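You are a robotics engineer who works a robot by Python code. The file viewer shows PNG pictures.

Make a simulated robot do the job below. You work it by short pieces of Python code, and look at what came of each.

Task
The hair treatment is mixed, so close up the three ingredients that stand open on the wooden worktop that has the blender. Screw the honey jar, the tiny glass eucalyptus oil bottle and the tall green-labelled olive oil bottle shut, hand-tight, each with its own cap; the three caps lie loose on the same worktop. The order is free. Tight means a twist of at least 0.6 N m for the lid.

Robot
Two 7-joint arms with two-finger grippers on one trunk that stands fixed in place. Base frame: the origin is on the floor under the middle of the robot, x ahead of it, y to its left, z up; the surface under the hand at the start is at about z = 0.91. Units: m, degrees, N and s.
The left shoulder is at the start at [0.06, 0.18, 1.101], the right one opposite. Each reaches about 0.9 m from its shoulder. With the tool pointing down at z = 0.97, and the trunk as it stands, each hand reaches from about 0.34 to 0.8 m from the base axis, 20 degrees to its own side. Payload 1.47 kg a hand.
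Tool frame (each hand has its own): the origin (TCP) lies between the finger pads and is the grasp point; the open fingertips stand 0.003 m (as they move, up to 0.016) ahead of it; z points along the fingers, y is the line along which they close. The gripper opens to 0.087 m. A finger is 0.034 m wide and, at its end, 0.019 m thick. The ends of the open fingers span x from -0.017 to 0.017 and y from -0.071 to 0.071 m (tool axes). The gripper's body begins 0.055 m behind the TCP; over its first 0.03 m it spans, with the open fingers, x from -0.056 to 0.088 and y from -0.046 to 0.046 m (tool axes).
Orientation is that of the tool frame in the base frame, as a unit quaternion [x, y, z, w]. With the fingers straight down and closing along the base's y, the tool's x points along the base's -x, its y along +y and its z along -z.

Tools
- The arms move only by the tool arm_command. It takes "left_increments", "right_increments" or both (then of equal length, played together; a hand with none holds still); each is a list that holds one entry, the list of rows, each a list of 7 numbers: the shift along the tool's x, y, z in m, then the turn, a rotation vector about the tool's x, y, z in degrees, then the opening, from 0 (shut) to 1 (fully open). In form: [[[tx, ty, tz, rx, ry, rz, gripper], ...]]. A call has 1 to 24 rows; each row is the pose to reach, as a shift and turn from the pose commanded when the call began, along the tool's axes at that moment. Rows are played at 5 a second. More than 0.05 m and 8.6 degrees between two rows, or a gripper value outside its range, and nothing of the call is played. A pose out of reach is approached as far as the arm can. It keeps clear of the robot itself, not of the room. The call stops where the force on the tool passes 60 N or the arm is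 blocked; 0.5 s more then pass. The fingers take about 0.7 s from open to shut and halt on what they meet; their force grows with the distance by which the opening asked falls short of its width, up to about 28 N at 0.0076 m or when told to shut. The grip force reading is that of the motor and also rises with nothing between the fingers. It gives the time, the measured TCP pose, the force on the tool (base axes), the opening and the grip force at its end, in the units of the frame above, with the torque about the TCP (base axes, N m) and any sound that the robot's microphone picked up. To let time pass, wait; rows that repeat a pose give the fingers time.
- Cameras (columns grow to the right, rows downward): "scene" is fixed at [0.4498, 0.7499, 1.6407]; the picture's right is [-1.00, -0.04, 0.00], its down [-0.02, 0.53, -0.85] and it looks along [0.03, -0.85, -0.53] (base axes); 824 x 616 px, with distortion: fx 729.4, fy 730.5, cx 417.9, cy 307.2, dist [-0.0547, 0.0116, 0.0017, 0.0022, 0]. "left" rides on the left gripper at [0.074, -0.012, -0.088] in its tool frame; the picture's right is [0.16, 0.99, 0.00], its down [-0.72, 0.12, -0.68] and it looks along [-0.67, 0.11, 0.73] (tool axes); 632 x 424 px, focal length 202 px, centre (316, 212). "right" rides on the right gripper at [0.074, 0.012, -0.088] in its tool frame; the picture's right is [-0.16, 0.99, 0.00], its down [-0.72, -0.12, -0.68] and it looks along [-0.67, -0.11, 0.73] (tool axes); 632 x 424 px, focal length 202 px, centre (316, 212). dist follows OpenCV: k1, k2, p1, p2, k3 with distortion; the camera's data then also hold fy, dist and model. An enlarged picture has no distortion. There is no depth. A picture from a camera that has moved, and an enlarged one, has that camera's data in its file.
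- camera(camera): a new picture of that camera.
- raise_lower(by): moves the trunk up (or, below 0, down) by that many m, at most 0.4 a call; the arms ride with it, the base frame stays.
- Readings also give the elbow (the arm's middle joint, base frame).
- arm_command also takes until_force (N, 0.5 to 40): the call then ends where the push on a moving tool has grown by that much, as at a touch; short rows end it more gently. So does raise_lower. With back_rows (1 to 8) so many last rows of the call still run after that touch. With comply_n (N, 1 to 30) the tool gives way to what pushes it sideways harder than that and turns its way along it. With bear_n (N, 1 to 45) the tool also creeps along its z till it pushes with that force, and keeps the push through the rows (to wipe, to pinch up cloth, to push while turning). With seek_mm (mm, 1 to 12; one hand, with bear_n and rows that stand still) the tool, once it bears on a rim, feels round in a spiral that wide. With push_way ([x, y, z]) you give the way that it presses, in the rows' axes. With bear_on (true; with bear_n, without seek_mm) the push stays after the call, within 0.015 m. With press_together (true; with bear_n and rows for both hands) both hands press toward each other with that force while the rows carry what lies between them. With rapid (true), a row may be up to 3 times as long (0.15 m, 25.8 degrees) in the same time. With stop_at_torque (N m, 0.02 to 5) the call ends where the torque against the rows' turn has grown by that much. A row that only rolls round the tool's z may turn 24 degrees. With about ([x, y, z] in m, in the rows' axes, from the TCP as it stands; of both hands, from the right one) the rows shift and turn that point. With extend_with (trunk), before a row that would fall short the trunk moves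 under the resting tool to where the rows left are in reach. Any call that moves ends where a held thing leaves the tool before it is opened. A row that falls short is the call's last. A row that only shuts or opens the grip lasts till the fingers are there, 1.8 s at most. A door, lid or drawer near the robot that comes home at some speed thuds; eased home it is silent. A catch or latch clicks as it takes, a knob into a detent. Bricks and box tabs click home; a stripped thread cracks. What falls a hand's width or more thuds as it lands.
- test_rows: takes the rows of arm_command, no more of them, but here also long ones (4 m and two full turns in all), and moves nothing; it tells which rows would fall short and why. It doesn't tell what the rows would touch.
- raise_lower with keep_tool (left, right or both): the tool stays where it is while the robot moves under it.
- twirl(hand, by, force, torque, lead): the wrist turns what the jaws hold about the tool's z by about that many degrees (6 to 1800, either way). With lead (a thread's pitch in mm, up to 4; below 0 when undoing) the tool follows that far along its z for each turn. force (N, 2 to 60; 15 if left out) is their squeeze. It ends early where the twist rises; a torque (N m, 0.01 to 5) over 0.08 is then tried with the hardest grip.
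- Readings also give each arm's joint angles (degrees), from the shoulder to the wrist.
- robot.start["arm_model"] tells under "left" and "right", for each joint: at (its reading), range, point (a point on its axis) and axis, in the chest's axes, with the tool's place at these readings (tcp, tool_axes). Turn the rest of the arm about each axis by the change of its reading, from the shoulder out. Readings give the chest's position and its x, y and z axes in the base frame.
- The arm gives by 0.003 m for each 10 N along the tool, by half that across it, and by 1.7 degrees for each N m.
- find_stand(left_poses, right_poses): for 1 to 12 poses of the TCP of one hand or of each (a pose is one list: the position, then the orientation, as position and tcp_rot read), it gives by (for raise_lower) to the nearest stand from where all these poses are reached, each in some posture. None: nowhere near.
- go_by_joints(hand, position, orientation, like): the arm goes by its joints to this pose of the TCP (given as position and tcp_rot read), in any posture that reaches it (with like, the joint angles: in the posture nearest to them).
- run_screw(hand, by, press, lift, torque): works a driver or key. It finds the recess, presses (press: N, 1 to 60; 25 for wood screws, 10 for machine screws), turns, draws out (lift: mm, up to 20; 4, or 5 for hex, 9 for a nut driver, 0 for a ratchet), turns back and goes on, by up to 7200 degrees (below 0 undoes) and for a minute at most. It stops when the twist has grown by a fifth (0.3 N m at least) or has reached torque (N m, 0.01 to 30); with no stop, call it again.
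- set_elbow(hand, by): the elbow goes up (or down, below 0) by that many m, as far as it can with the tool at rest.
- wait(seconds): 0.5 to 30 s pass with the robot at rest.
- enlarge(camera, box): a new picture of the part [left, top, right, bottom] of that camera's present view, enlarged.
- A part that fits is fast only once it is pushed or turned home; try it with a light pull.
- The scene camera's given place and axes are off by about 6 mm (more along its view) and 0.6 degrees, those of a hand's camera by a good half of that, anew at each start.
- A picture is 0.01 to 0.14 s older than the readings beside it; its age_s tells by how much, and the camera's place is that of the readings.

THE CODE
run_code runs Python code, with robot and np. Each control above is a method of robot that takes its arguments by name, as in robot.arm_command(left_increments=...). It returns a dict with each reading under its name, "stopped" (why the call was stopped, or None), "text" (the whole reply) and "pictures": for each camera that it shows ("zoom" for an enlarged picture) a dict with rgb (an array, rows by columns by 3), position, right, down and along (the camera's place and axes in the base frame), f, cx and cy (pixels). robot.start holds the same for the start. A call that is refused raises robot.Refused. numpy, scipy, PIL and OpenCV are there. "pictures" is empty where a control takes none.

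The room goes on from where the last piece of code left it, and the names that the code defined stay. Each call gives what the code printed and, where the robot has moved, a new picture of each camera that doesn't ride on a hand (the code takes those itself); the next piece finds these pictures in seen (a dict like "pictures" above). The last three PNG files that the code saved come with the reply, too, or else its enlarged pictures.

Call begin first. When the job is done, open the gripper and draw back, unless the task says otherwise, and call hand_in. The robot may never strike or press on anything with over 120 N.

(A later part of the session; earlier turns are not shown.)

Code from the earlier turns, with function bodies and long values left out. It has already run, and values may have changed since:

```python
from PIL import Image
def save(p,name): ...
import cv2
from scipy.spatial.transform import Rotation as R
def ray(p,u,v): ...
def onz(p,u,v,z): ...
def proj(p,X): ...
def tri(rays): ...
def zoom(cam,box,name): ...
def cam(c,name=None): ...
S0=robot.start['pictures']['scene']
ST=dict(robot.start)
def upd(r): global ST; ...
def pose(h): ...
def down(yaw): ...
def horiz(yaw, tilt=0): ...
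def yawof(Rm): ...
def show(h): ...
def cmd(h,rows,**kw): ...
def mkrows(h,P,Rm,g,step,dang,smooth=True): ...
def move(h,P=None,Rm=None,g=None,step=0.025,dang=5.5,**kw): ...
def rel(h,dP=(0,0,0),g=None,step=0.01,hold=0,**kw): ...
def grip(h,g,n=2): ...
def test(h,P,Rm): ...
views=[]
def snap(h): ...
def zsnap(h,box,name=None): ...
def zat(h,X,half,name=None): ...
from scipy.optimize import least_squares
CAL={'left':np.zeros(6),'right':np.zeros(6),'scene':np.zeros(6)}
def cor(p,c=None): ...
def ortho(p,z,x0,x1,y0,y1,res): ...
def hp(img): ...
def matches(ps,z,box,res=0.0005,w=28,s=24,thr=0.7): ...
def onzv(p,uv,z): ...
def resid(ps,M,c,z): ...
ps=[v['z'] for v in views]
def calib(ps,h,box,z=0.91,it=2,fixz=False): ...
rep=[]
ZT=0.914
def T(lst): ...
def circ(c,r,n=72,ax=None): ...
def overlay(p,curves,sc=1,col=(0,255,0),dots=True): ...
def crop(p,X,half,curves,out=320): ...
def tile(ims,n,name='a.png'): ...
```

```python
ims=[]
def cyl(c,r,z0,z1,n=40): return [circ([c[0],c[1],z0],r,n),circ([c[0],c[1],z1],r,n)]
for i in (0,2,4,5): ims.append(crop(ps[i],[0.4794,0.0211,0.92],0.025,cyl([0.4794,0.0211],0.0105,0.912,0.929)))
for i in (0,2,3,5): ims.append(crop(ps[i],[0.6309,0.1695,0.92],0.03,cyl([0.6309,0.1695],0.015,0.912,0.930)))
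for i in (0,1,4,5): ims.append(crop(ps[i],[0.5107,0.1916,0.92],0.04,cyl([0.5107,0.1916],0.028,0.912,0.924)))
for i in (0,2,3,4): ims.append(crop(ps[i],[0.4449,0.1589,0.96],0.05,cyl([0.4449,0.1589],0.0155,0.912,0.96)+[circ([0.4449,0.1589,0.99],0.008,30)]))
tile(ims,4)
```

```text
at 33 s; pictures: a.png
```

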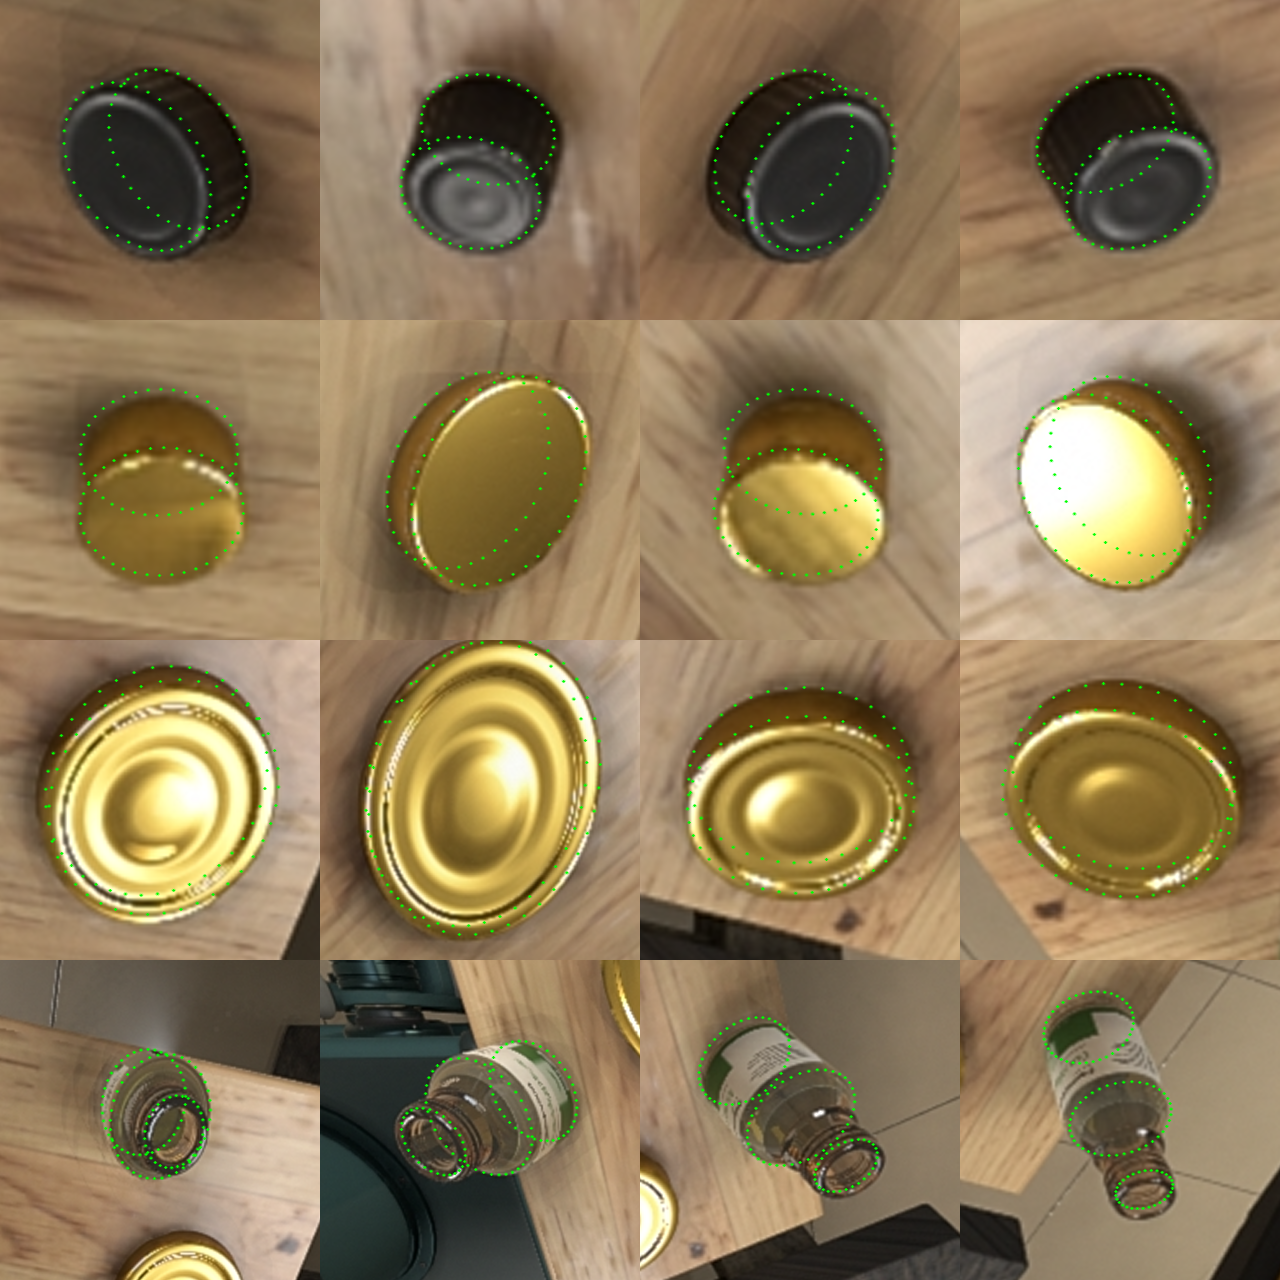

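```python
AM=robot.start['arm_model']
def fk(h,q,chest=None):
    m=AM[h]; pts=np.array(m['point']+[m['tcp']],float); ax=np.array(m['axis'],float); Rt=R.from_matrix(np.array(m['tool_axes']).T)
    for i in range(7):
        Ri=R.from_rotvec(ax[i]/np.linalg.norm(ax[i])*np.radians(q[i]-m['at'][i]))
        pts[i+1:]=pts[i]+Ri.apply(pts[i+1:]-pts[i]); 
        if i<6: ax[i+1:]=Ri.apply(ax[i+1:])
        Rt=Ri*Rt
    c=np.array(ST['chest position'] if chest is None else chest)
    return pts+c,Rt
def ik(h,P,Rm,q0,chest=None,w=0.0002):
    rg=np.array(AM[h]['range'])
    def f(q):
        pts,Rt=fk(h,q,chest)
        return np.r_[(pts[-1]-P)*10,(Rt.inv()*Rm).as_rotvec()*2,(q-q0)*w]
    s=least_squares(f,np.clip(q0,rg[:,0]+4,rg[:,1]-4),bounds=(rg[:,0]+3,rg[:,1]-3))
    return s.x,np.linalg.norm(s.fun[:6])
print(fk('left',ST['left_joint angles'])[0],ST['left_position'],ST['left_elbow'])
rng=np.random.default_rng(0)
np.set_printoptions(precision=3,linewidth=160)
for name,P,Rm in [('euc',[0.4445,0.159,0.937],horiz(20)),('honey edge',[0.465,-0.07,0.94],horiz(10)),('olive',[0.86,-0.16,1.05],horiz(0)),('olive near',[0.55,0.03,1.05],horiz(40))]:
    print(name,test('right',P,Rm))
    sols=[]
    for k in range(14):
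        rg=np.array(AM['right']['range']); q0=rng.uniform(rg[:,0],rg[:,1])*0.7 if k else np.array(ST['right_joint angles'])
        q,e=ik('right',np.array(P),Rm,q0)
        if e<0.01: print('  ',np.round(q),fk('right',q)[0][3])
```

```text
[[0.0595 0.1225 0.9454]
 [0.0595 0.1793 1.101 ]
 [0.108  0.1952 1.1976]
 [0.2533 0.2192 1.4089]
 [0.3569 0.1824 1.3791]
 [0.5281 0.0985 1.2533]
 [0.5285 0.0985 1.1833]
 [0.5291 0.0985 1.0609]] [0.5297, 0.0979, 1.0605] [0.2537, 0.2181, 1.4095]
euc every row is in reach
   [-70.  76. -22. 127.  38. -85.  12.] [0.196 0.116 1.267]
   [ -69.   76.  -22.  127. -142.   86. -169.] [0.2   0.113 1.268]
   [ -44.   71.    0.  127. -154.  100.  169.] [0.314 0.026 1.264]
   [   1.   87.   38.  127.  -10. -107.  -62.] [ 0.425 -0.158  1.096]
   [ -10.   80.   30.  127.    0. -109.  -48.] [ 0.415 -0.114  1.157]
   [   8.   93.   44.  127.  -17. -105.  -73.] [ 0.422 -0.185  1.048]
   [ 24. 112.  54. 127. -32. -94. -96.] [ 0.374 -0.226  0.919]
   [ -10.   80.   30.  127.    0. -109.  -48.] [ 0.415 -0.114  1.158]
   [-46.  71.  -1. 127.  27. -99. -10.] [0.308 0.032 1.266]
   [ -36.   72.    8.  127.   20. -103.  -19.] [ 0.347 -0.008  1.249]
   [ -34.   72.   10.  127. -161.  104.  159.] [ 0.354 -0.016  1.244]
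honey edge right hand would fall short: row 1 (row 1: joint 4 at its end (1 is at the shoulder); short by 0.15 m and 32.0 degrees; another posture of the arm reaches the last pose; with extend_with the robot looks for a place from which the rows are in reach)
olive every row is in reach
   [ -6.  61. -10.  72.   1. -43. -12.] [ 0.395 -0.203  1.245]
   [ -5.  61.  -8.  72.   1. -43. -14.] [ 0.395 -0.207  1.244]
   [ -1.  61.  -2.  72.   0. -43. -19.] [ 0.395 -0.224  1.24 ]
   [-34.  87. -76.  72.   8. -39.  51.] [ 0.383 -0.023  1.17 ]
   [ 32.  81.  67.  72.  -7. -40. -81.] [ 0.386 -0.344  1.085]
   [ -6.  61. -11.  72.   1. -43. -11.] [ 0.395 -0.201  1.246]
   [-34.  91. -82.  72.   8. -38.  58.] [ 0.381 -0.012  1.15 ]
   [ 24.  70.  45.  72.  -5. -42. -58.] [ 0.392 -0.324  1.156]
   [ -5.  61.  -9.  72.   1. -43. -13.] [ 0.395 -0.206  1.245]
   [ -0.  61.   0.  72.   0. -43. -20.] [ 0.395 -0.23   1.238]
   [  6.  61.  11.  72.  -1. -43. -29.] [ 0.395 -0.257  1.225]
olive near every row is in reach
   [  7.  43.  19. 131. -29. -65. -23.] [ 0.333 -0.281  1.322]
   [ 22.  49.  36. 131. -27. -58. -37.] [ 0.34  -0.338  1.275]
   [ 46.  77.  67. 131. -12. -45. -82.] [ 0.333 -0.422  1.088]
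   [-12.  41.  -1. 131. 151.  71. 169.] [ 0.321 -0.216  1.355]
   [ -0.  42.  11. 131. -29. -67. -19.] [ 0.329 -0.256  1.337]
   [ 122.  -62.  125.  131.  161.   90. -150.] [0.26  0.017 1.336]
   [ -58.   62.  -55.  131.  161.   89. -150.] [0.26  0.017 1.336]
   [126. -57. 130. 131. -21. -87.  24.] [ 0.27  -0.014  1.351]
   [-62.  67. -60. 131. -17. -91.  35.] [0.25  0.044 1.319]
   [-68.  79. -69. 131. -11. -95.  49.] [0.228 0.101 1.265]
   [ 14.  45.  27. 131. -28. -62. -29.] [ 0.336 -0.307  1.304]
at 33 s; pictures: scene
```

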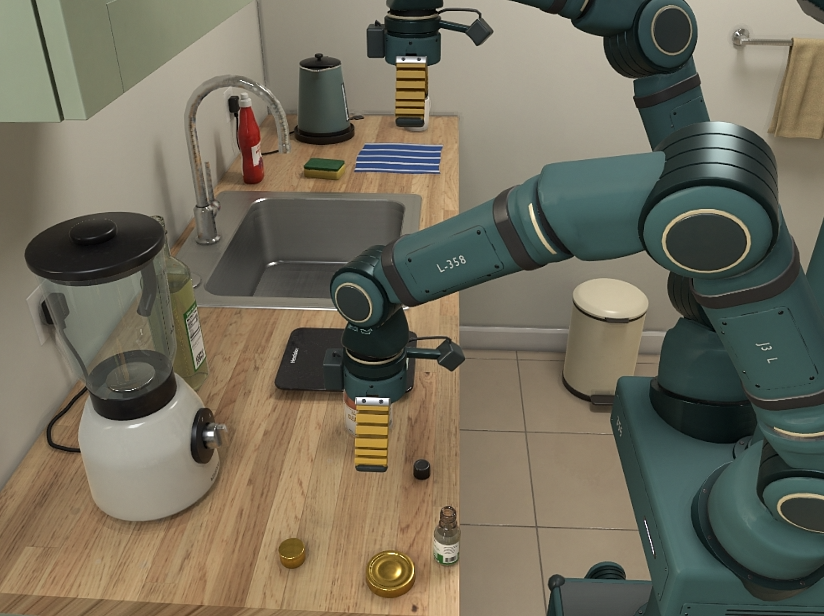

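```python
print([onz(S0,*s,0.93) for s in [(617,380),(660,590)]])
for dz in (0.06,0.12):
  ch=np.array([0.0295,0,1.101+dz])
  for name,P,Rm in [('euc',[0.4445,0.159,0.937],horiz(25)),('euc pre',[0.39,0.134,0.937],horiz(25)),('honey edge',[0.465,0.05,0.94],horiz(15)),('olive',[0.86,-0.16,1.05],horiz(0)),('olive near',[0.55,0.05,1.05],horiz(40))]:
    print(dz,name)
    for q0 in ([-50,70,-10,125,25,-95,0],[-10,80,30,125,0,-100,-48],[-30,50,0,120,0,-80,0]):
        q,e=ik('right',np.array(P),Rm,np.array(q0,float),ch)
        print('  ',np.round(q),fk('right',q,ch)[0][3],round(e,3))
print(robot.find_stand(right_poses=[[0.4445,0.159,0.937,*horiz(25).as_quat()],[0.39,0.134,0.937,*horiz(25).as_quat()],[0.465,0.05,0.94,*horiz(15).as_quat()],[0.41,0.035,0.94,*horiz(15).as_quat()]])['text'])
```

```text
[array([ 0.171, -0.178,  0.93 ]), array([0.195, 0.213, 0.93 ])]
0.06 euc
   [ -51.   81.  -10.  123.   24. -100.    0.] [0.296 0.076 1.274] 0.0
   [  -9.   86.   22.  123.   -9. -106.  -45.] [ 0.418 -0.108  1.178] 0.0
   [ -38.   80.   -0.  123.   15. -104.  -12.] [0.346 0.024 1.262] 0.0
0.06 euc pre
   [ -52.   83.   -7.  131.   28. -109.    3.] [0.287 0.087 1.266] 0.0
   [   4.   95.   29.  131.  -23. -112.  -63.] [ 0.42  -0.163  1.099] 0.0
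   [ -46.   83.   -3.  131.   23. -112.   -3.] [0.314 0.064 1.26 ] 0.0
0.06 honey edge
   [ -43.   80.  -15.  131.   25. -106.    6.] [0.333 0.036 1.272] 0.0
   [   2.   81.   19.  131.  -12. -112.  -44.] [ 0.425 -0.189  1.179] 0.0
   [ -29.   77.   -5.  131.   15. -111.   -8.] [ 0.378 -0.03   1.262] 0.0
0.06 olive
   [-13.  71. -28.  69.   4. -46.   4.] [ 0.408 -0.149  1.267] 0.0
   [ 14.  69.  23.  69.  -8. -45. -36.] [ 0.405 -0.281  1.225] 0.0
   [ -6.  68. -15.  69.   1. -47.  -7.] [ 0.41  -0.187  1.267] 0.0
0.06 olive near
   [-41.  60. -33. 128. -20. -89.  10.] [ 0.322 -0.045  1.377] 0.0
   [  8.  54.  19. 128. -30. -69. -30.] [ 0.375 -0.271  1.323] 0.0
   [-24.  53. -14. 128. -25. -82.  -5.] [ 0.35  -0.135  1.378] 0.0
0.12 euc
   [ -49.   91.  -10.  116.   23. -102.    2.] [0.304 0.087 1.273] 0.0
   [  -9.   94.   18.  116.  -12. -106.  -42.] [ 0.414 -0.094  1.19 ] 0.0
   [ -36.   90.   -1.  116.   13. -106.  -12.] [0.355 0.033 1.261] 0.0
0.12 euc pre
   [ -50.   93.   -7.  123.   27. -111.    4.] [0.294 0.098 1.263] 0.0
   [ -49.   93.   -6.  123.   26. -112.    3.] [0.302 0.091 1.262] 0.0
   [ -49.   93.   -6.  123.   26. -112.    3.] [0.302 0.091 1.262] 0.0
0.12 honey edge
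   [ -40.   89.  -15.  123.   25. -108.    7.] [0.344 0.046 1.269] 0.0
   [   4.   89.   15.  123.  -17. -112.  -43.] [ 0.424 -0.182  1.186] 0.0
   [ -31.   88.   -9.  123.   17. -112.   -2.] [0.375 0.001 1.264] 0.0
0.12 olive
   [-11.  78. -28.  65.   5. -49.   4.] [ 0.419 -0.146  1.279] 0.0
   [ 14.  76.  20.  65. -12. -47. -32.] [ 0.413 -0.27   1.244] 0.0
   [ -4.  75. -15.  65.   0. -49.  -6.] [ 0.421 -0.185  1.28 ] 0.0
0.12 olive near
   [-39.  70. -33. 124. -16. -95.  12.] [ 0.347 -0.017  1.378] 0.0
   [  6.  63.  13. 124. -34. -75. -28.] [ 0.399 -0.25   1.339] 0.0
   [-22.  63. -16. 124. -25. -89.  -5.] [ 0.379 -0.112  1.385] 0.0
by: None
at 33 s; pictures: scene
```

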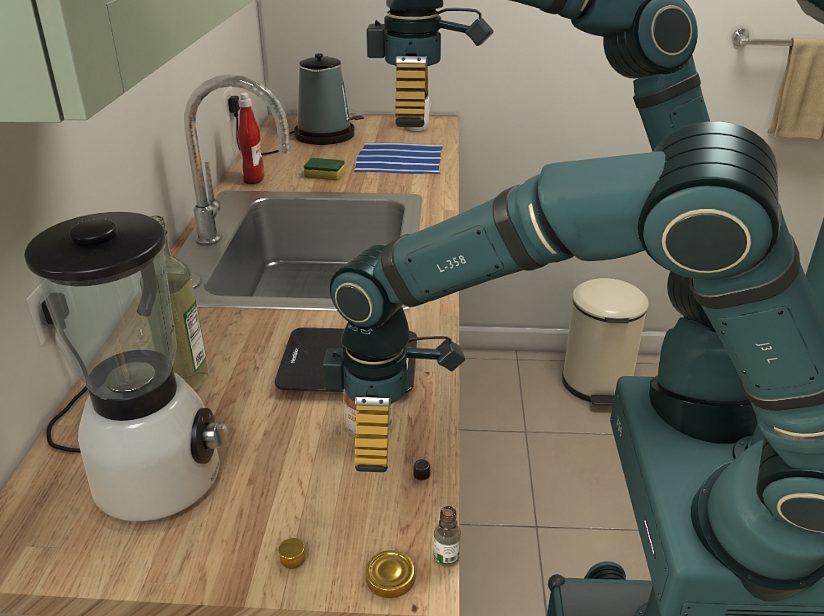

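```python
print(test('right',[0.56,-0.27,1.20],horiz(60)))
for P,Rm in [([0.56,-0.27,1.20],horiz(60)),([0.56,0.06,1.13],horiz(70))]:
    q,e=ik('right',np.array(P),Rm,np.array(ST['right_joint angles'])); print(np.round(q),fk('right',q)[0][3],e)
r=move('right',[0.56,-0.27,1.20],horiz(60)); show('right'); print(ST['right_elbow'])
zoom('scene',[260,120,520,320],'a.png'); cam('right','b.png');cam('left','c.png')
```

```text
every row is in reach
[  28.   19.    2.  104.   77.   77. -131.] [ 0.194 -0.361  1.389] 0.00037188869268691744
[ 31.  48.  52. 115. -85. -28.  15.] [ 0.32  -0.374  1.271] 0.0002777385797497348
right t 37.7 p [ 0.561 -0.272  1.201] z [0.5   0.866 0.001] yaw 60.0 F [-0.1, 0.3, 0.6] T [-0.03, 0.01, 0.01] open 0.087 gf 0.0 q [24.1, 18.7, -3.9, 104.2, 78.5, 78.4, -131.7] stop None
[0.1983, -0.3551, 1.3921]
at 38 s; pictures: scene, a.png, b.png, c.png
```

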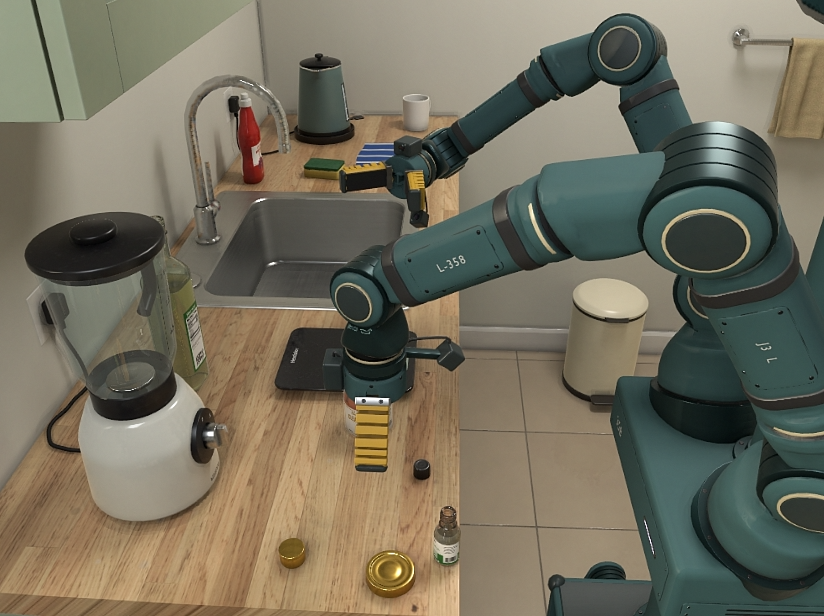

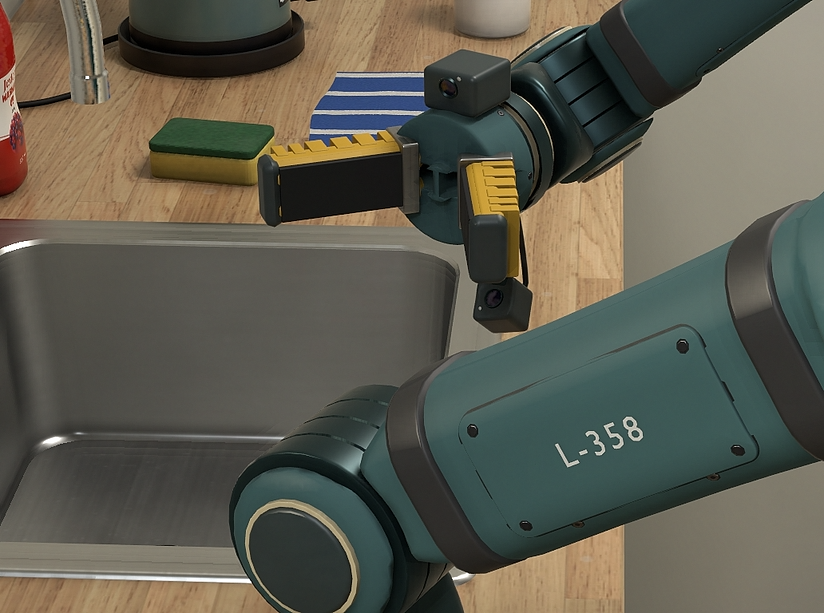

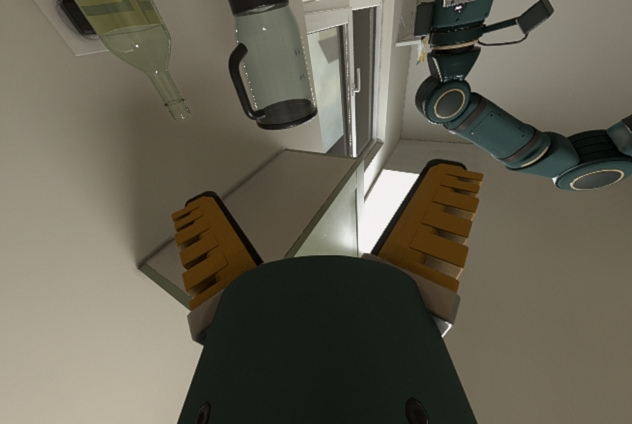

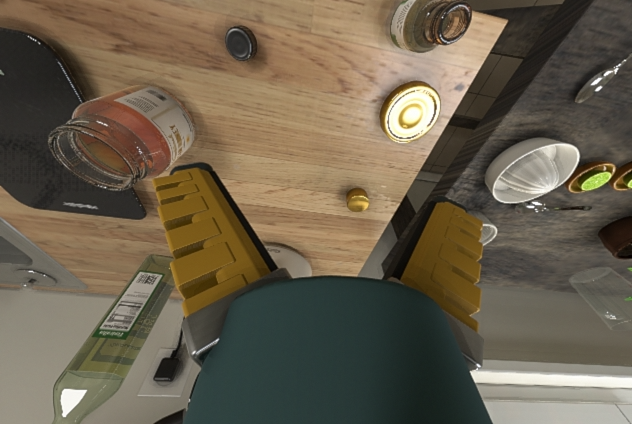

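```python
move('left',[0.53,0.16,1.15],down(90)); show('left')
ims=[];fing=[]
u,v=proj(S0,[0.53,0.16,1.18])[0]
for g in (1.0,0.65,0.35,0.25,0.0):
    grip('left',g,3); upd(robot.wait(seconds=0.5)); print(g,ST['left_opening'],ST['left_grasp_force'])
    z=robot.enlarge(camera='scene',box=[int(u-94),int(v-70),int(u+94),int(v+70)])['pictures']['zoom']
    fing.append((g,z,snap('left')))
    ims.append(z['rgb'][::1,::1])
grip('left',1,3)
tile(ims[:4],2,'a.png'); tile([f[2]['rgb'] for f in fing[1:]],2,'b.png')
```

```text
left t 41.3 p [0.53 0.16 1.15] z [-0.    -0.006 -1.   ] yaw 89.8 F [1.2, 0.5, 0.2] T [-0.02, 0.01, -0.02] open 0.087 gf 0.0 q [-31.7, 21.8, -25.6, 94.9, -11.1, 68.2, 101.8] stop None
1.0 0.087 0.0
0.65 0.0581 3.7
0.35 0.0323 4.6
0.25 0.0236 4.3
0.0 0.0001 18.8
at 51 s; pictures: scene, a.png, b.png
```

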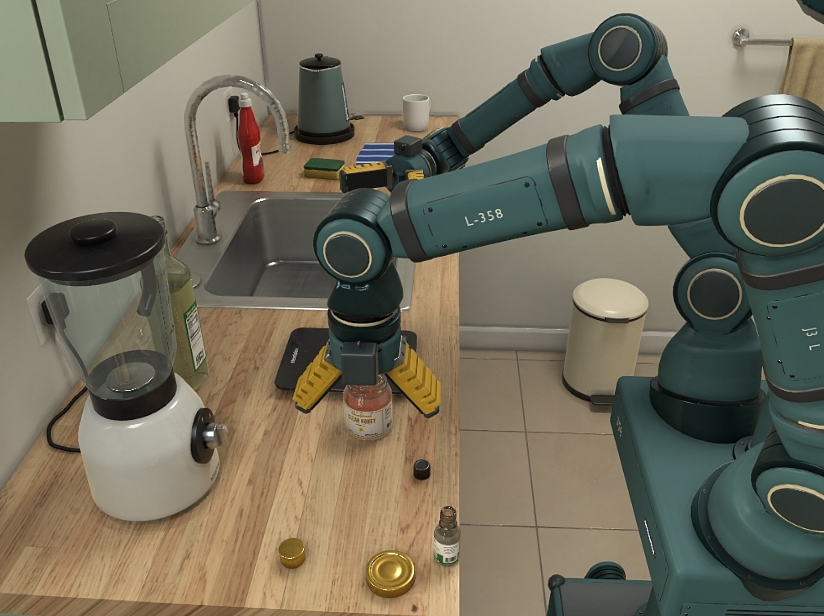

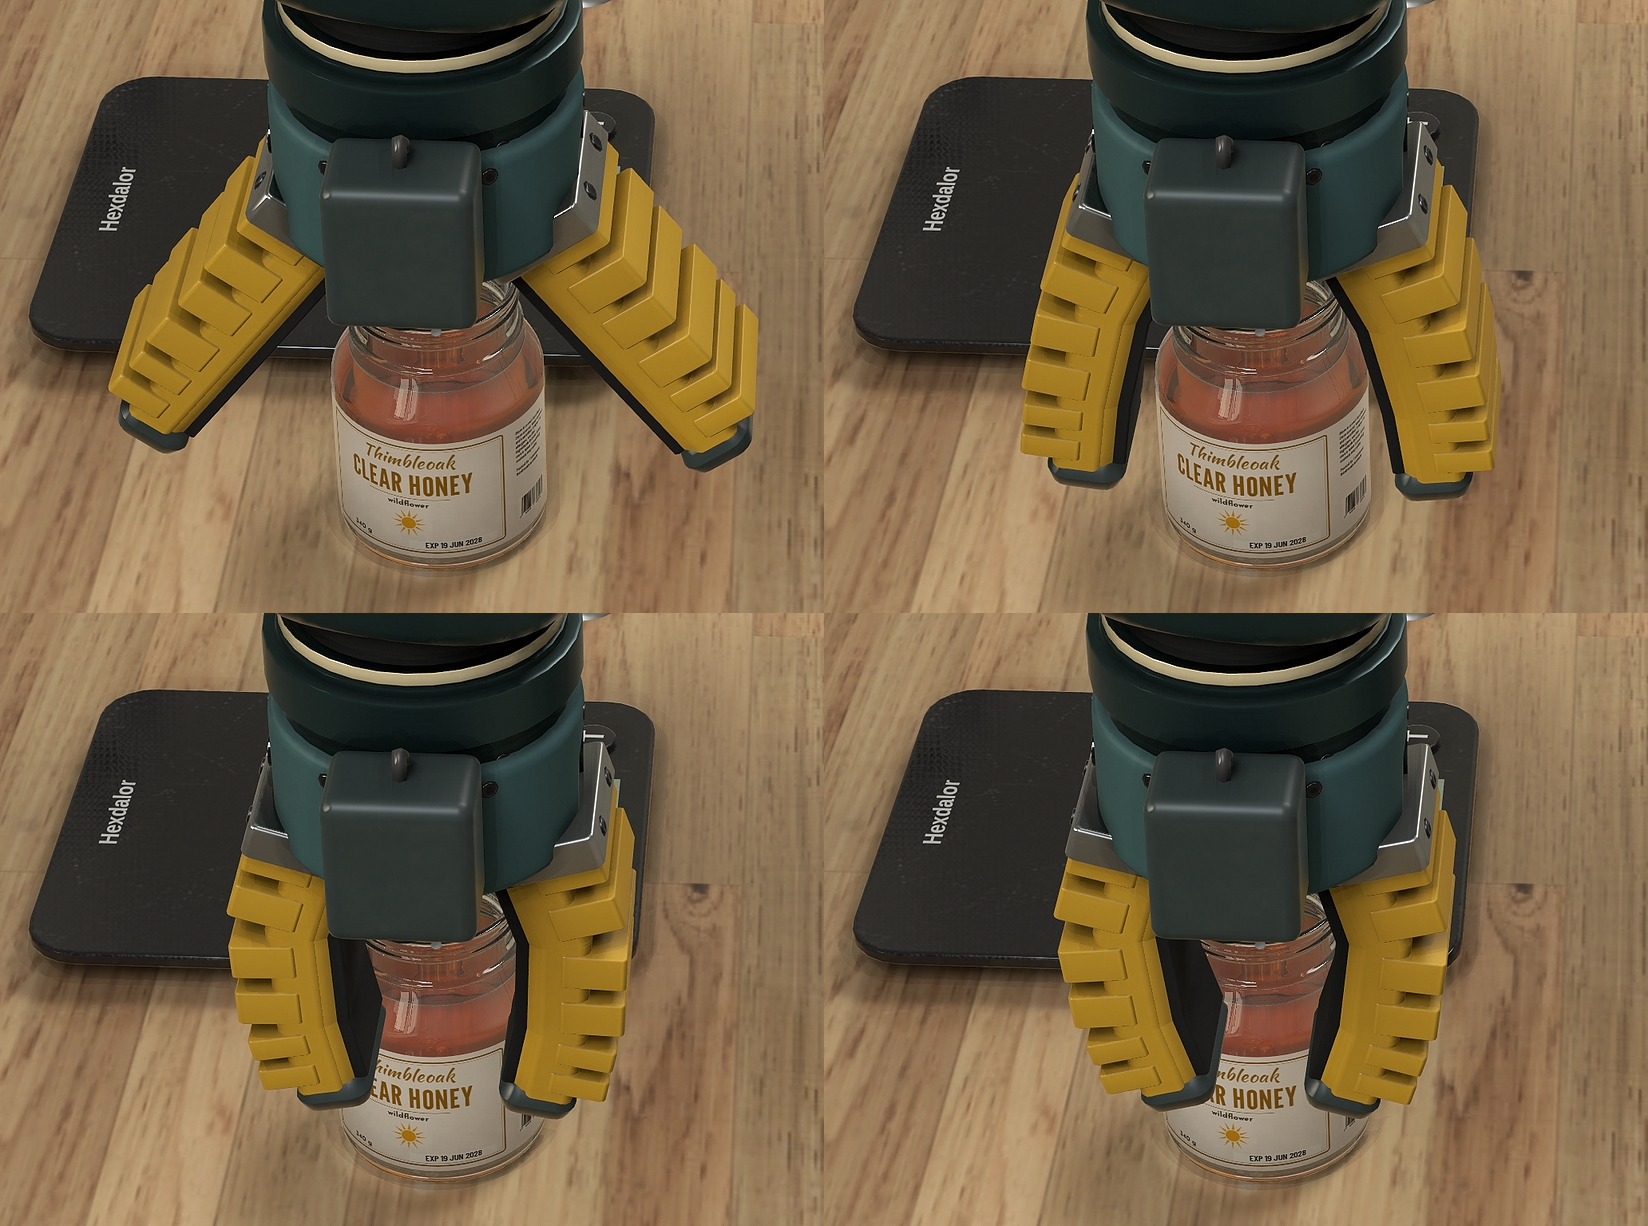

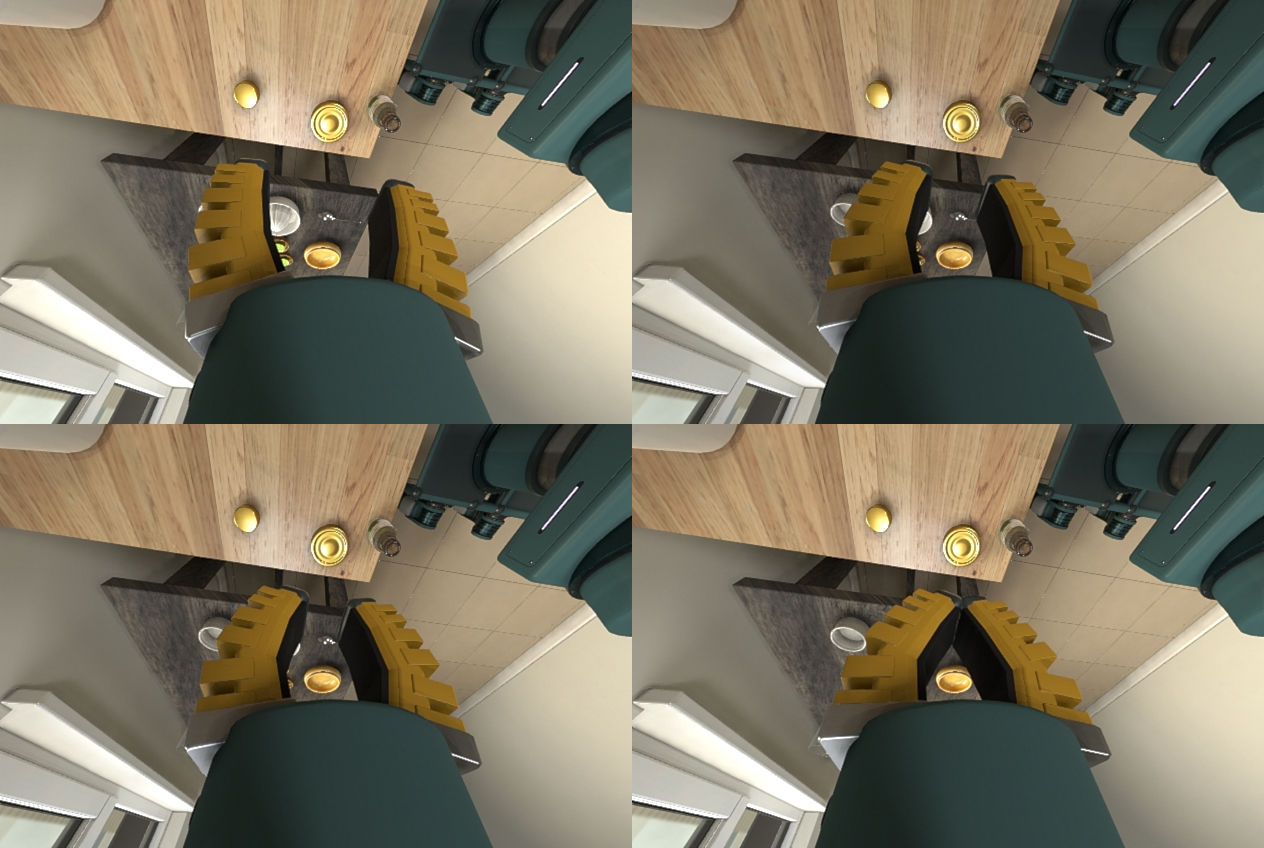

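```python
CT={'left':(np.array([0.0742,-0.0116,-0.0887]),),}
def nomcam(h):
    # nominal camera axes in tool frame
    s=1 if h=='left' else -1
    return np.array([0.0742,-0.0117*s,-0.0886])
Ms=[v['tr'].inv()*R.from_matrix(np.stack([v['right'],v['down'],v['along']],1)) for v in views+[f[2] for f in fing]]
MC={'left':R.concatenate(Ms).mean()}
print(MC['left'].as_matrix().T)
Sy=np.diag([1,-1,1.]); Mr=Sy@MC['left'].as_matrix()@np.diag([-1,1,1.]); MC['right']=R.from_matrix(Mr)
print(Mr.T)
def intool(p):
    h=p['h']; q=dict(p); q['position']=nomcam(h); q['right'],q['down'],q['along']=MC[h].as_matrix().T; return q
def toolplane(p,x,res=0.00025):
    q=cor(intool(p)); ys=np.arange(-0.08,0.08,res); zs=np.arange(-0.07,0.03,res)
    Y,Z=np.meshgrid(ys,zs); P=np.stack([np.full(Y.size,x),Y.ravel(),Z.ravel()],1)
    uv=proj(q,P).reshape(*Y.shape,2).astype(np.float32)
    im=cv2.remap(p['rgb'].astype(np.uint8),uv[...,0]-0.5,uv[...,1]-0.5,cv2.INTER_CUBIC)
    g=im.copy()
    for k in range(0,im.shape[1],40): cv2.line(g,(k,0),(k,999),(255,0,0) if k==320 else (0,255,255),1)
    for k in range(0,im.shape[0],40): cv2.line(g,(0,k),(999,k),(255,0,0) if k==280 else (0,255,255),1)
    return (0.65*im+0.35*g).astype(np.uint8)
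ims=[]
for g in (1.0,0.8,0.65,0.5,0.35,0.25):
    grip('left',g,3); z=zsnap('left',[170,130,480,338]); ims.append(toolplane(z,0.017)); print(g,ST['left_opening'])
grip('left',1,3)
tile(ims,2)
```

```text
[[ 0.158  0.987 -0.001]
 [-0.724  0.115 -0.681]
 [-0.672  0.108  0.733]]
[[-0.158  0.987  0.001]
 [-0.724 -0.115 -0.681]
 [-0.672 -0.108  0.733]]
1.0 0.0868
0.8 0.0708
0.65 0.0581
0.5 0.0448
0.35 0.0323
0.25 0.0232
at 59 s; pictures: scene, a.png
```

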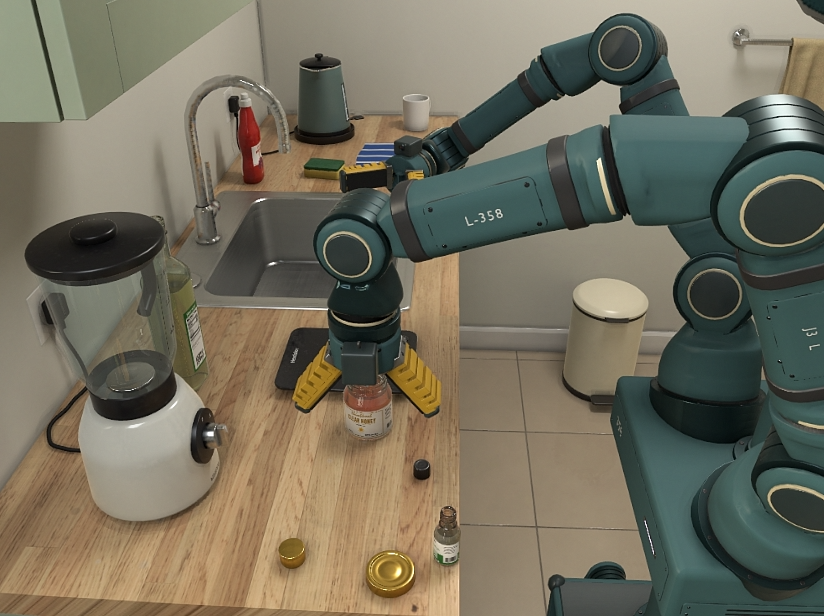

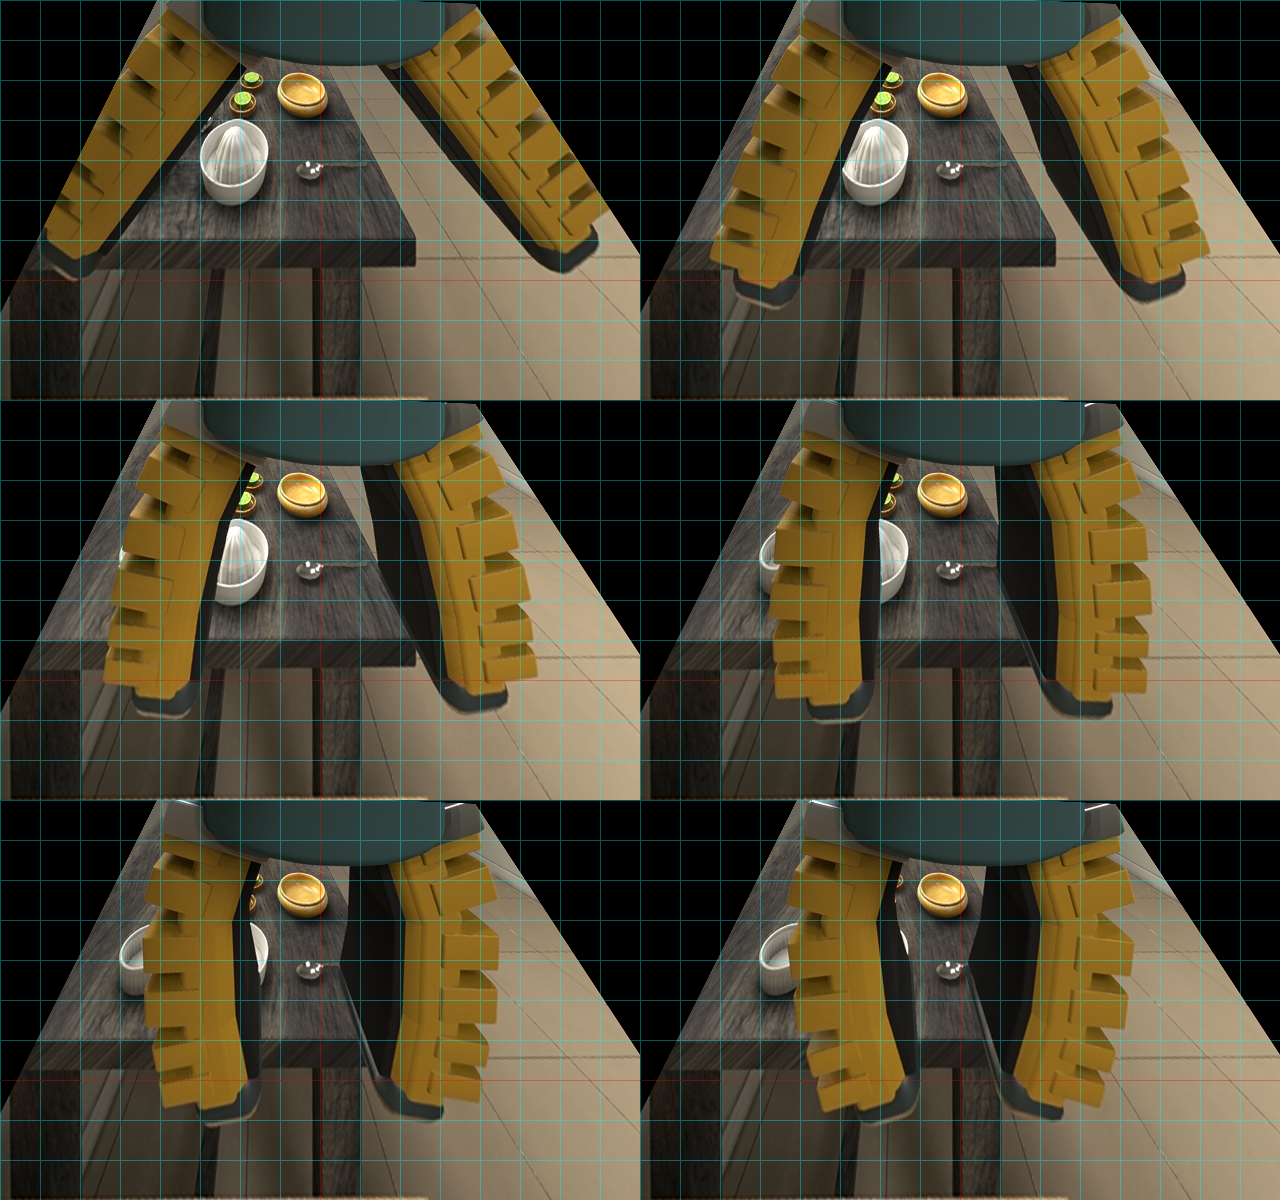

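```python
hv=[]
for P,yaw in [([0.59,0.0,1.10],-100),([0.55,-0.04,1.10],-20),([0.556,-0.07,1.07],70)]:
    move('left',P,down(yaw),dang=7); upd(robot.wait(seconds=0.5)); show('left')
    hv.append(zat('left',[0.559,-0.07,0.97],85))
ims=[crop(p,[0.559,-0.07,0.97],0.07,cyl([0.559,-0.07],0.031,0.912,0.975)+[circ([0.559,-0.07,1.0],0.025,40)],500) for p in hv]
sh=zoom('scene',[307,355,427,445],'b.png')
tile(ims,3)
```

```text
left t 64.5 p [0.571 0.05  1.115] z [ 0.    -0.002 -1.   ] yaw -153.3 F [-0.2, 0.0, 0.1] T [0.01, 0.01, 0.0] open 0.0871 gf 0.0 q [-53.8, 98.5, -125.9, 85.2, 83.7, 114.6, 172.4] stop None
left t 65.5 p [0.57  0.05  1.113] z [ 0.    -0.002 -1.   ] yaw -153.3 F [0.0, -0.9, 0.0] T [0.01, 0.0, 0.0] open 0.0871 gf 0.1 q [-54.1, 98.6, -125.8, 85.5, 83.7, 114.6, 172.4] stop None
left t 70.3 p [ 0.556 -0.07   1.071] z [-0.001  0.004 -1.   ] yaw 70.4 F [-0.4, -0.1, 0.8] T [-0.01, 0.03, -0.04] open 0.0871 gf 0.1 q [-69.7, 83.6, -92.8, 81.4, 64.1, 89.4, 57.7] stop None
at 70 s; pictures: scene, b.png, a.png
```

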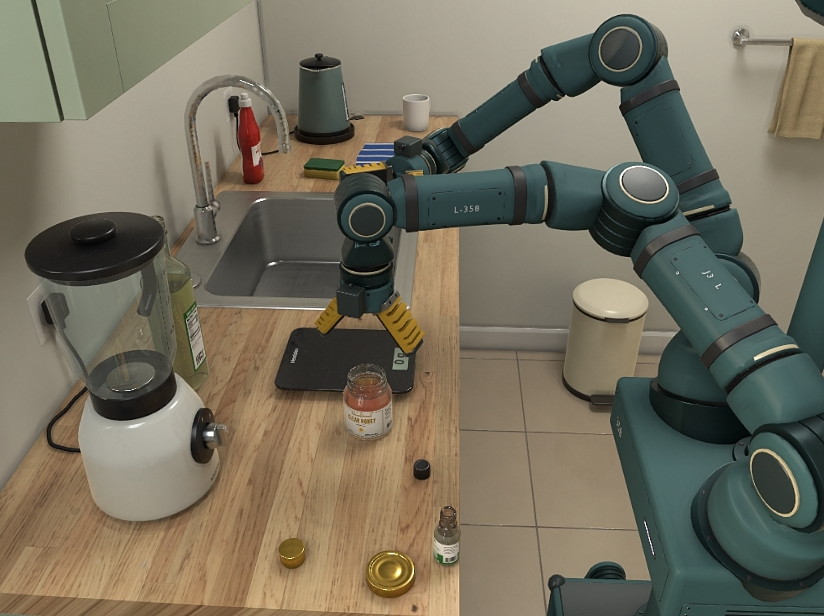

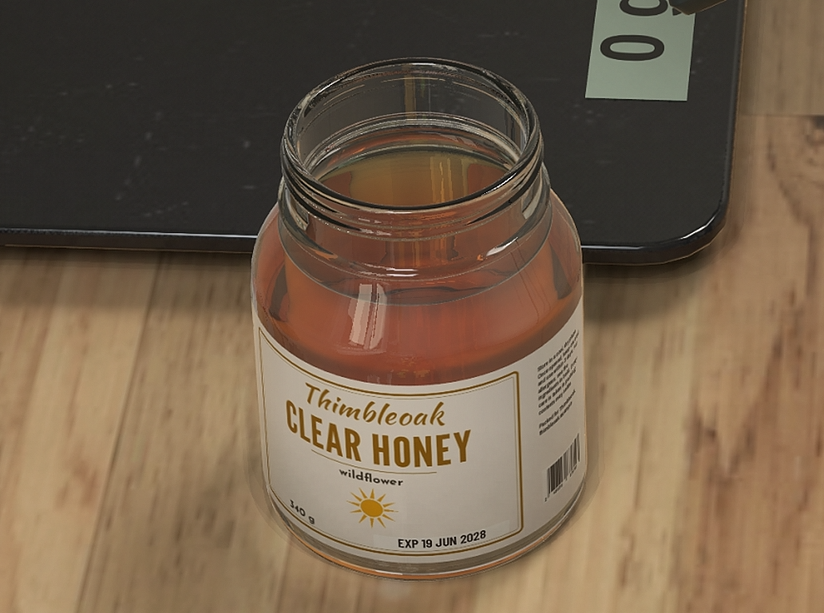

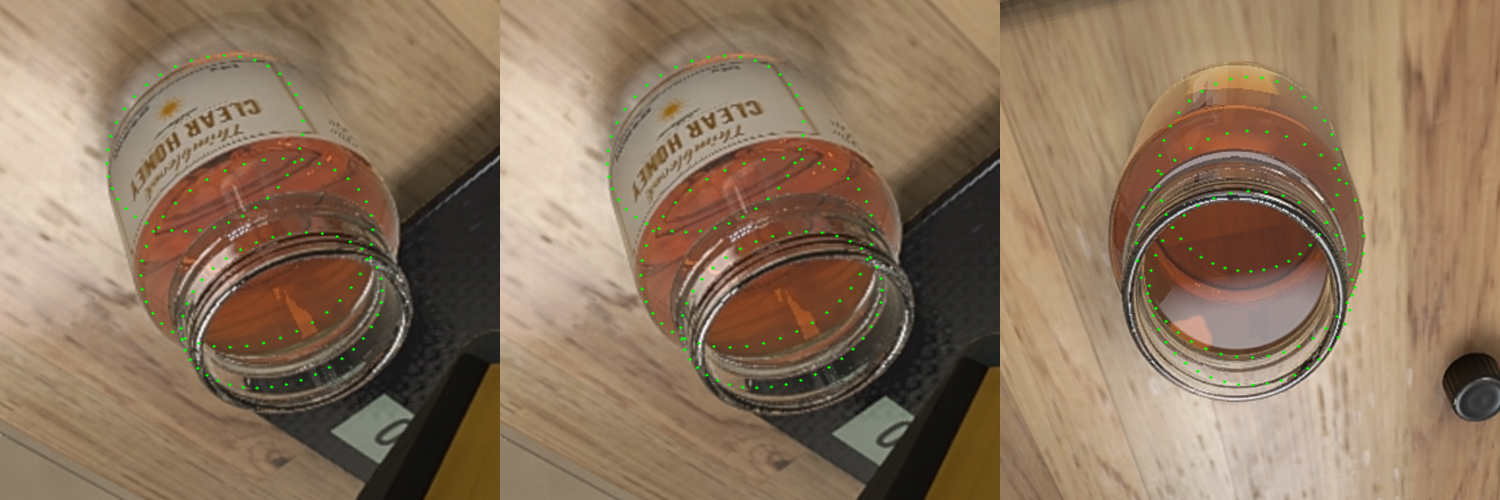

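```python
def uyaw(h='left'):
    y=yawof(pose(h)[1]); ref=ST[h+'_joint angles'][6]-20
    return y+360*np.round((ref-y)/360)
def mdown(P,yaw,h='left',g=None,step=0.025,dang=7,**kw):
    P=np.array(P,float)
    while abs(yaw-uyaw(h))>120:
        p0=pose(h)[0]; y0=uyaw(h); a=100/abs(yaw-y0)
        r=move(h,p0+(P-p0)*a,down(y0+(yaw-y0)*a),g,step,dang,**kw)
        if r['stopped']: return r
    return move(h,P,down(yaw),g,step,dang,**kw)
print(ST['left_elbow'])
mdown([0.556,-0.03,1.12],40); show('left'); print(ST['left_elbow'])
r=upd(robot.set_elbow(hand='left',by=0.15)); show('left'); print(ST['left_elbow'])
```

```text
[0.22, -0.1135, 1.2498]
left t 71.8 p [ 0.555 -0.03   1.119] z [ 0.003 -0.003 -1.   ] yaw 39.6 F [1.4, -0.2, 0.2] T [-0.03, -0.02, -0.01] open 0.0871 gf 0.0 q [-68.8, 75.7, -92.6, 81.9, 56.9, 89.5, 25.0] stop None
[0.2238, -0.0868, 1.2936]
left t 73.8 p [ 0.555 -0.03   1.119] z [ 0.  0. -1.] yaw 39.9 F [0.9, 0.3, 0.3] T [-0.01, 0.0, 0.0] open 0.0871 gf 0.1 q [-48.6, 41.9, -32.0, 81.8, 2.4, 68.8, 61.0] stop None
[0.2501, 0.089, 1.4003]
at 74 s; pictures: scene
```

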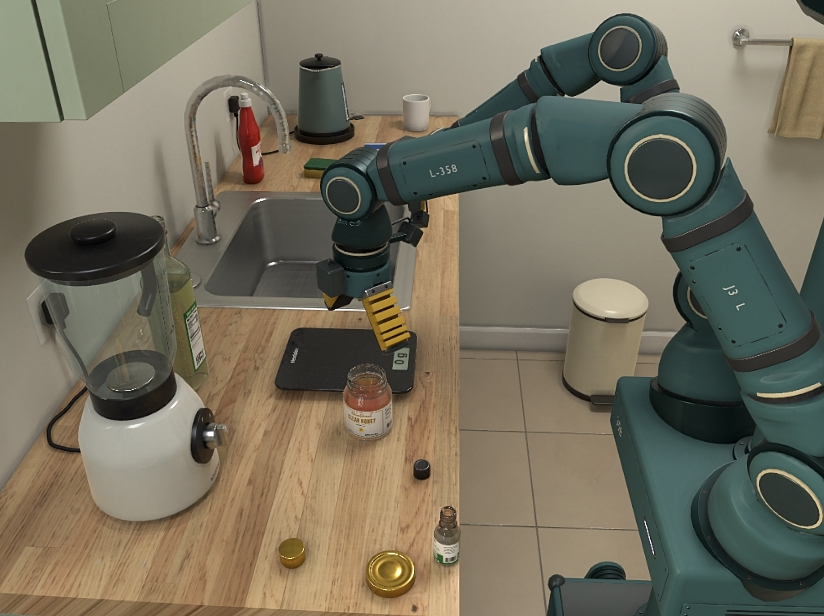

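```python
hv=[hv[0],hv[2]]
for P,yaw in [([0.54,-0.05,1.08],-10),([0.56,-0.06,1.08],-80)]:
    mdown(P,yaw); upd(robot.wait(seconds=0.5)); show('left')
    hv.append(zat('left',[0.559,-0.07,0.97],85))
def orth(p,c,z,half,res=0.0002,rs=()):
    im=ortho(cor(p),z,c[0]-half,c[0]+half-1e-9,c[1]-half,c[1]+half-1e-9,res)[0].copy()
    n=im.shape[0]
    for r in rs:
        for t in np.linspace(0,2*np.pi,60,endpoint=False):
            cv2.circle(im,(int(round((n/2+r/res*np.cos(t))*8)),int(round((n/2-1+r/res*np.sin(t))*8))),7,(0,255,0),-1,cv2.LINE_AA,3)
    return im
tile([orth(p,[0.560,-0.074],z,0.036,rs=[0.025]) for z in (1.0,1.004) for p in hv],4)
```

```text
left t 76.2 p [ 0.54  -0.051  1.081] z [ 0.     0.002 -1.   ] yaw -10.0 F [0.0, -0.2, 1.7] T [0.05, -0.02, -0.01] open 0.0871 gf 0.1 q [-42.6, 41.3, -19.2, 87.0, -6.1, 62.7, 20.2] stop None
left t 79.5 p [ 0.56  -0.061  1.08 ] z [-0.005 -0.006 -1.   ] yaw -80.0 F [-0.3, 0.5, 0.1] T [0.01, 0.0, -0.02] open 0.0871 gf 0.0 q [-30.6, 43.4, -1.6, 81.1, -17.4, 66.7, -42.2] stop None
at 80 s; pictures: scene, a.png
```

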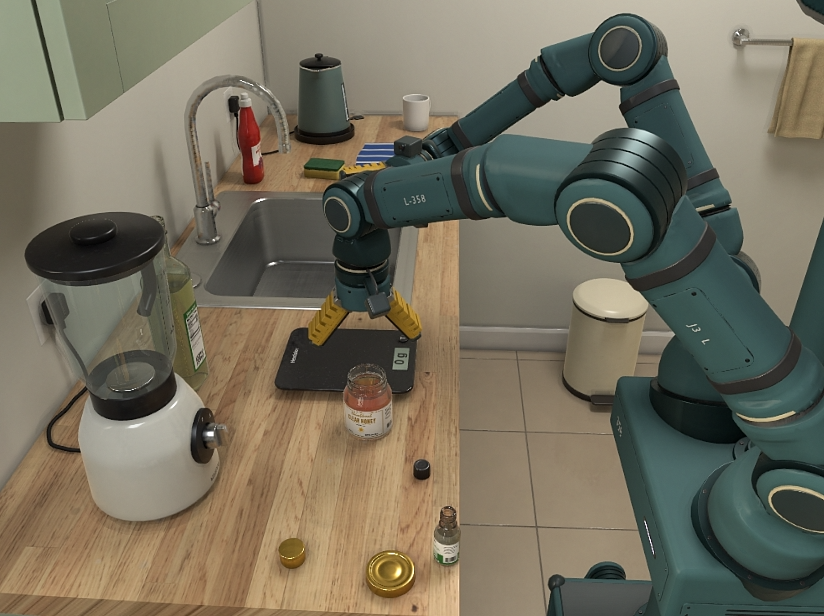

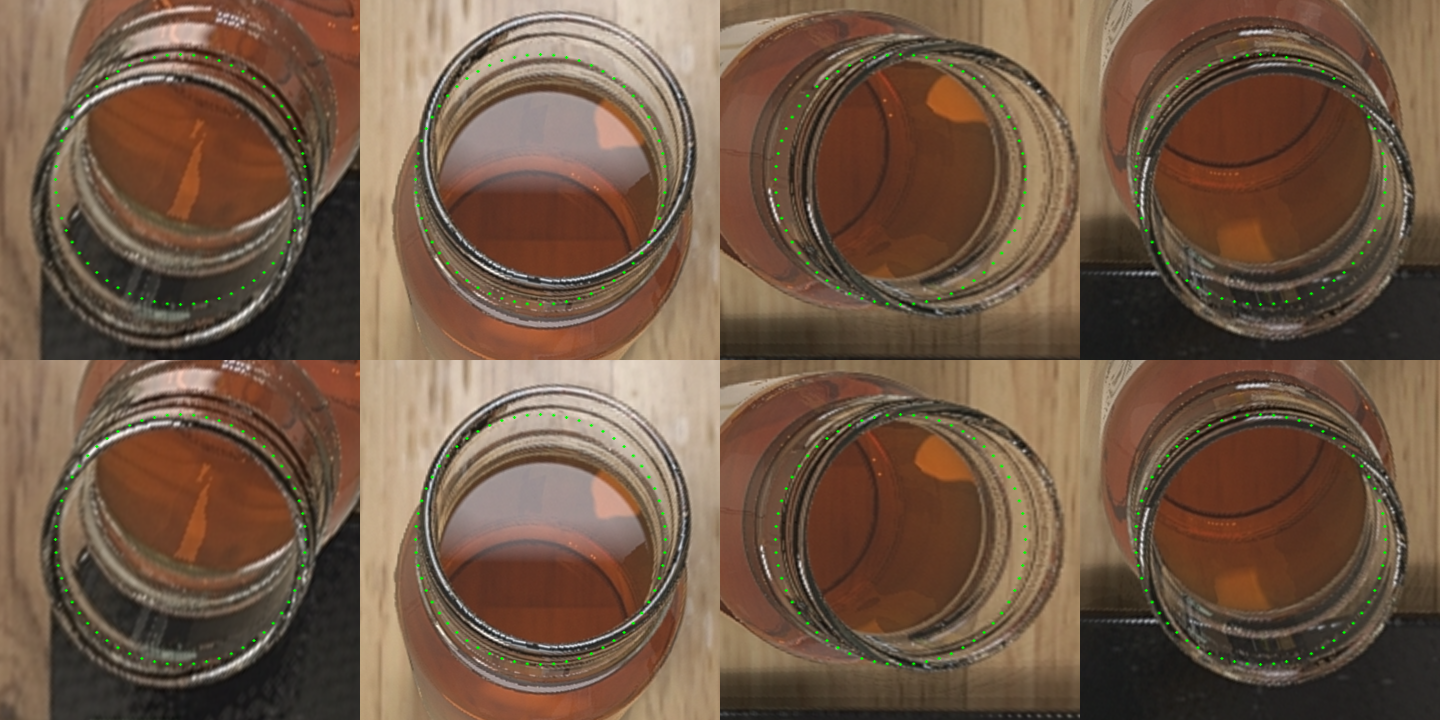

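```python
HJ=np.array([0.5625,-0.0735])
tile([orth(p,HJ,z,0.036,rs=[0.0255]) for z in (1.008,1.011) for p in hv],4)
# scene camera calibration by worktop texture
sz=[robot.enlarge(camera='scene',box=b)['pictures']['zoom'] for b in ([230,430,470,610],)]
a=ortho(sz[0],ZT,0.42,0.72,-0.02,0.24,0.0005)[0]; b=ortho(cor(ps[0]),ZT,0.42,0.72,-0.02,0.24,0.0005)[0]
tile([a,b],2,'b.png')
```

```text
at 80 s; pictures: a.png, b.png
```

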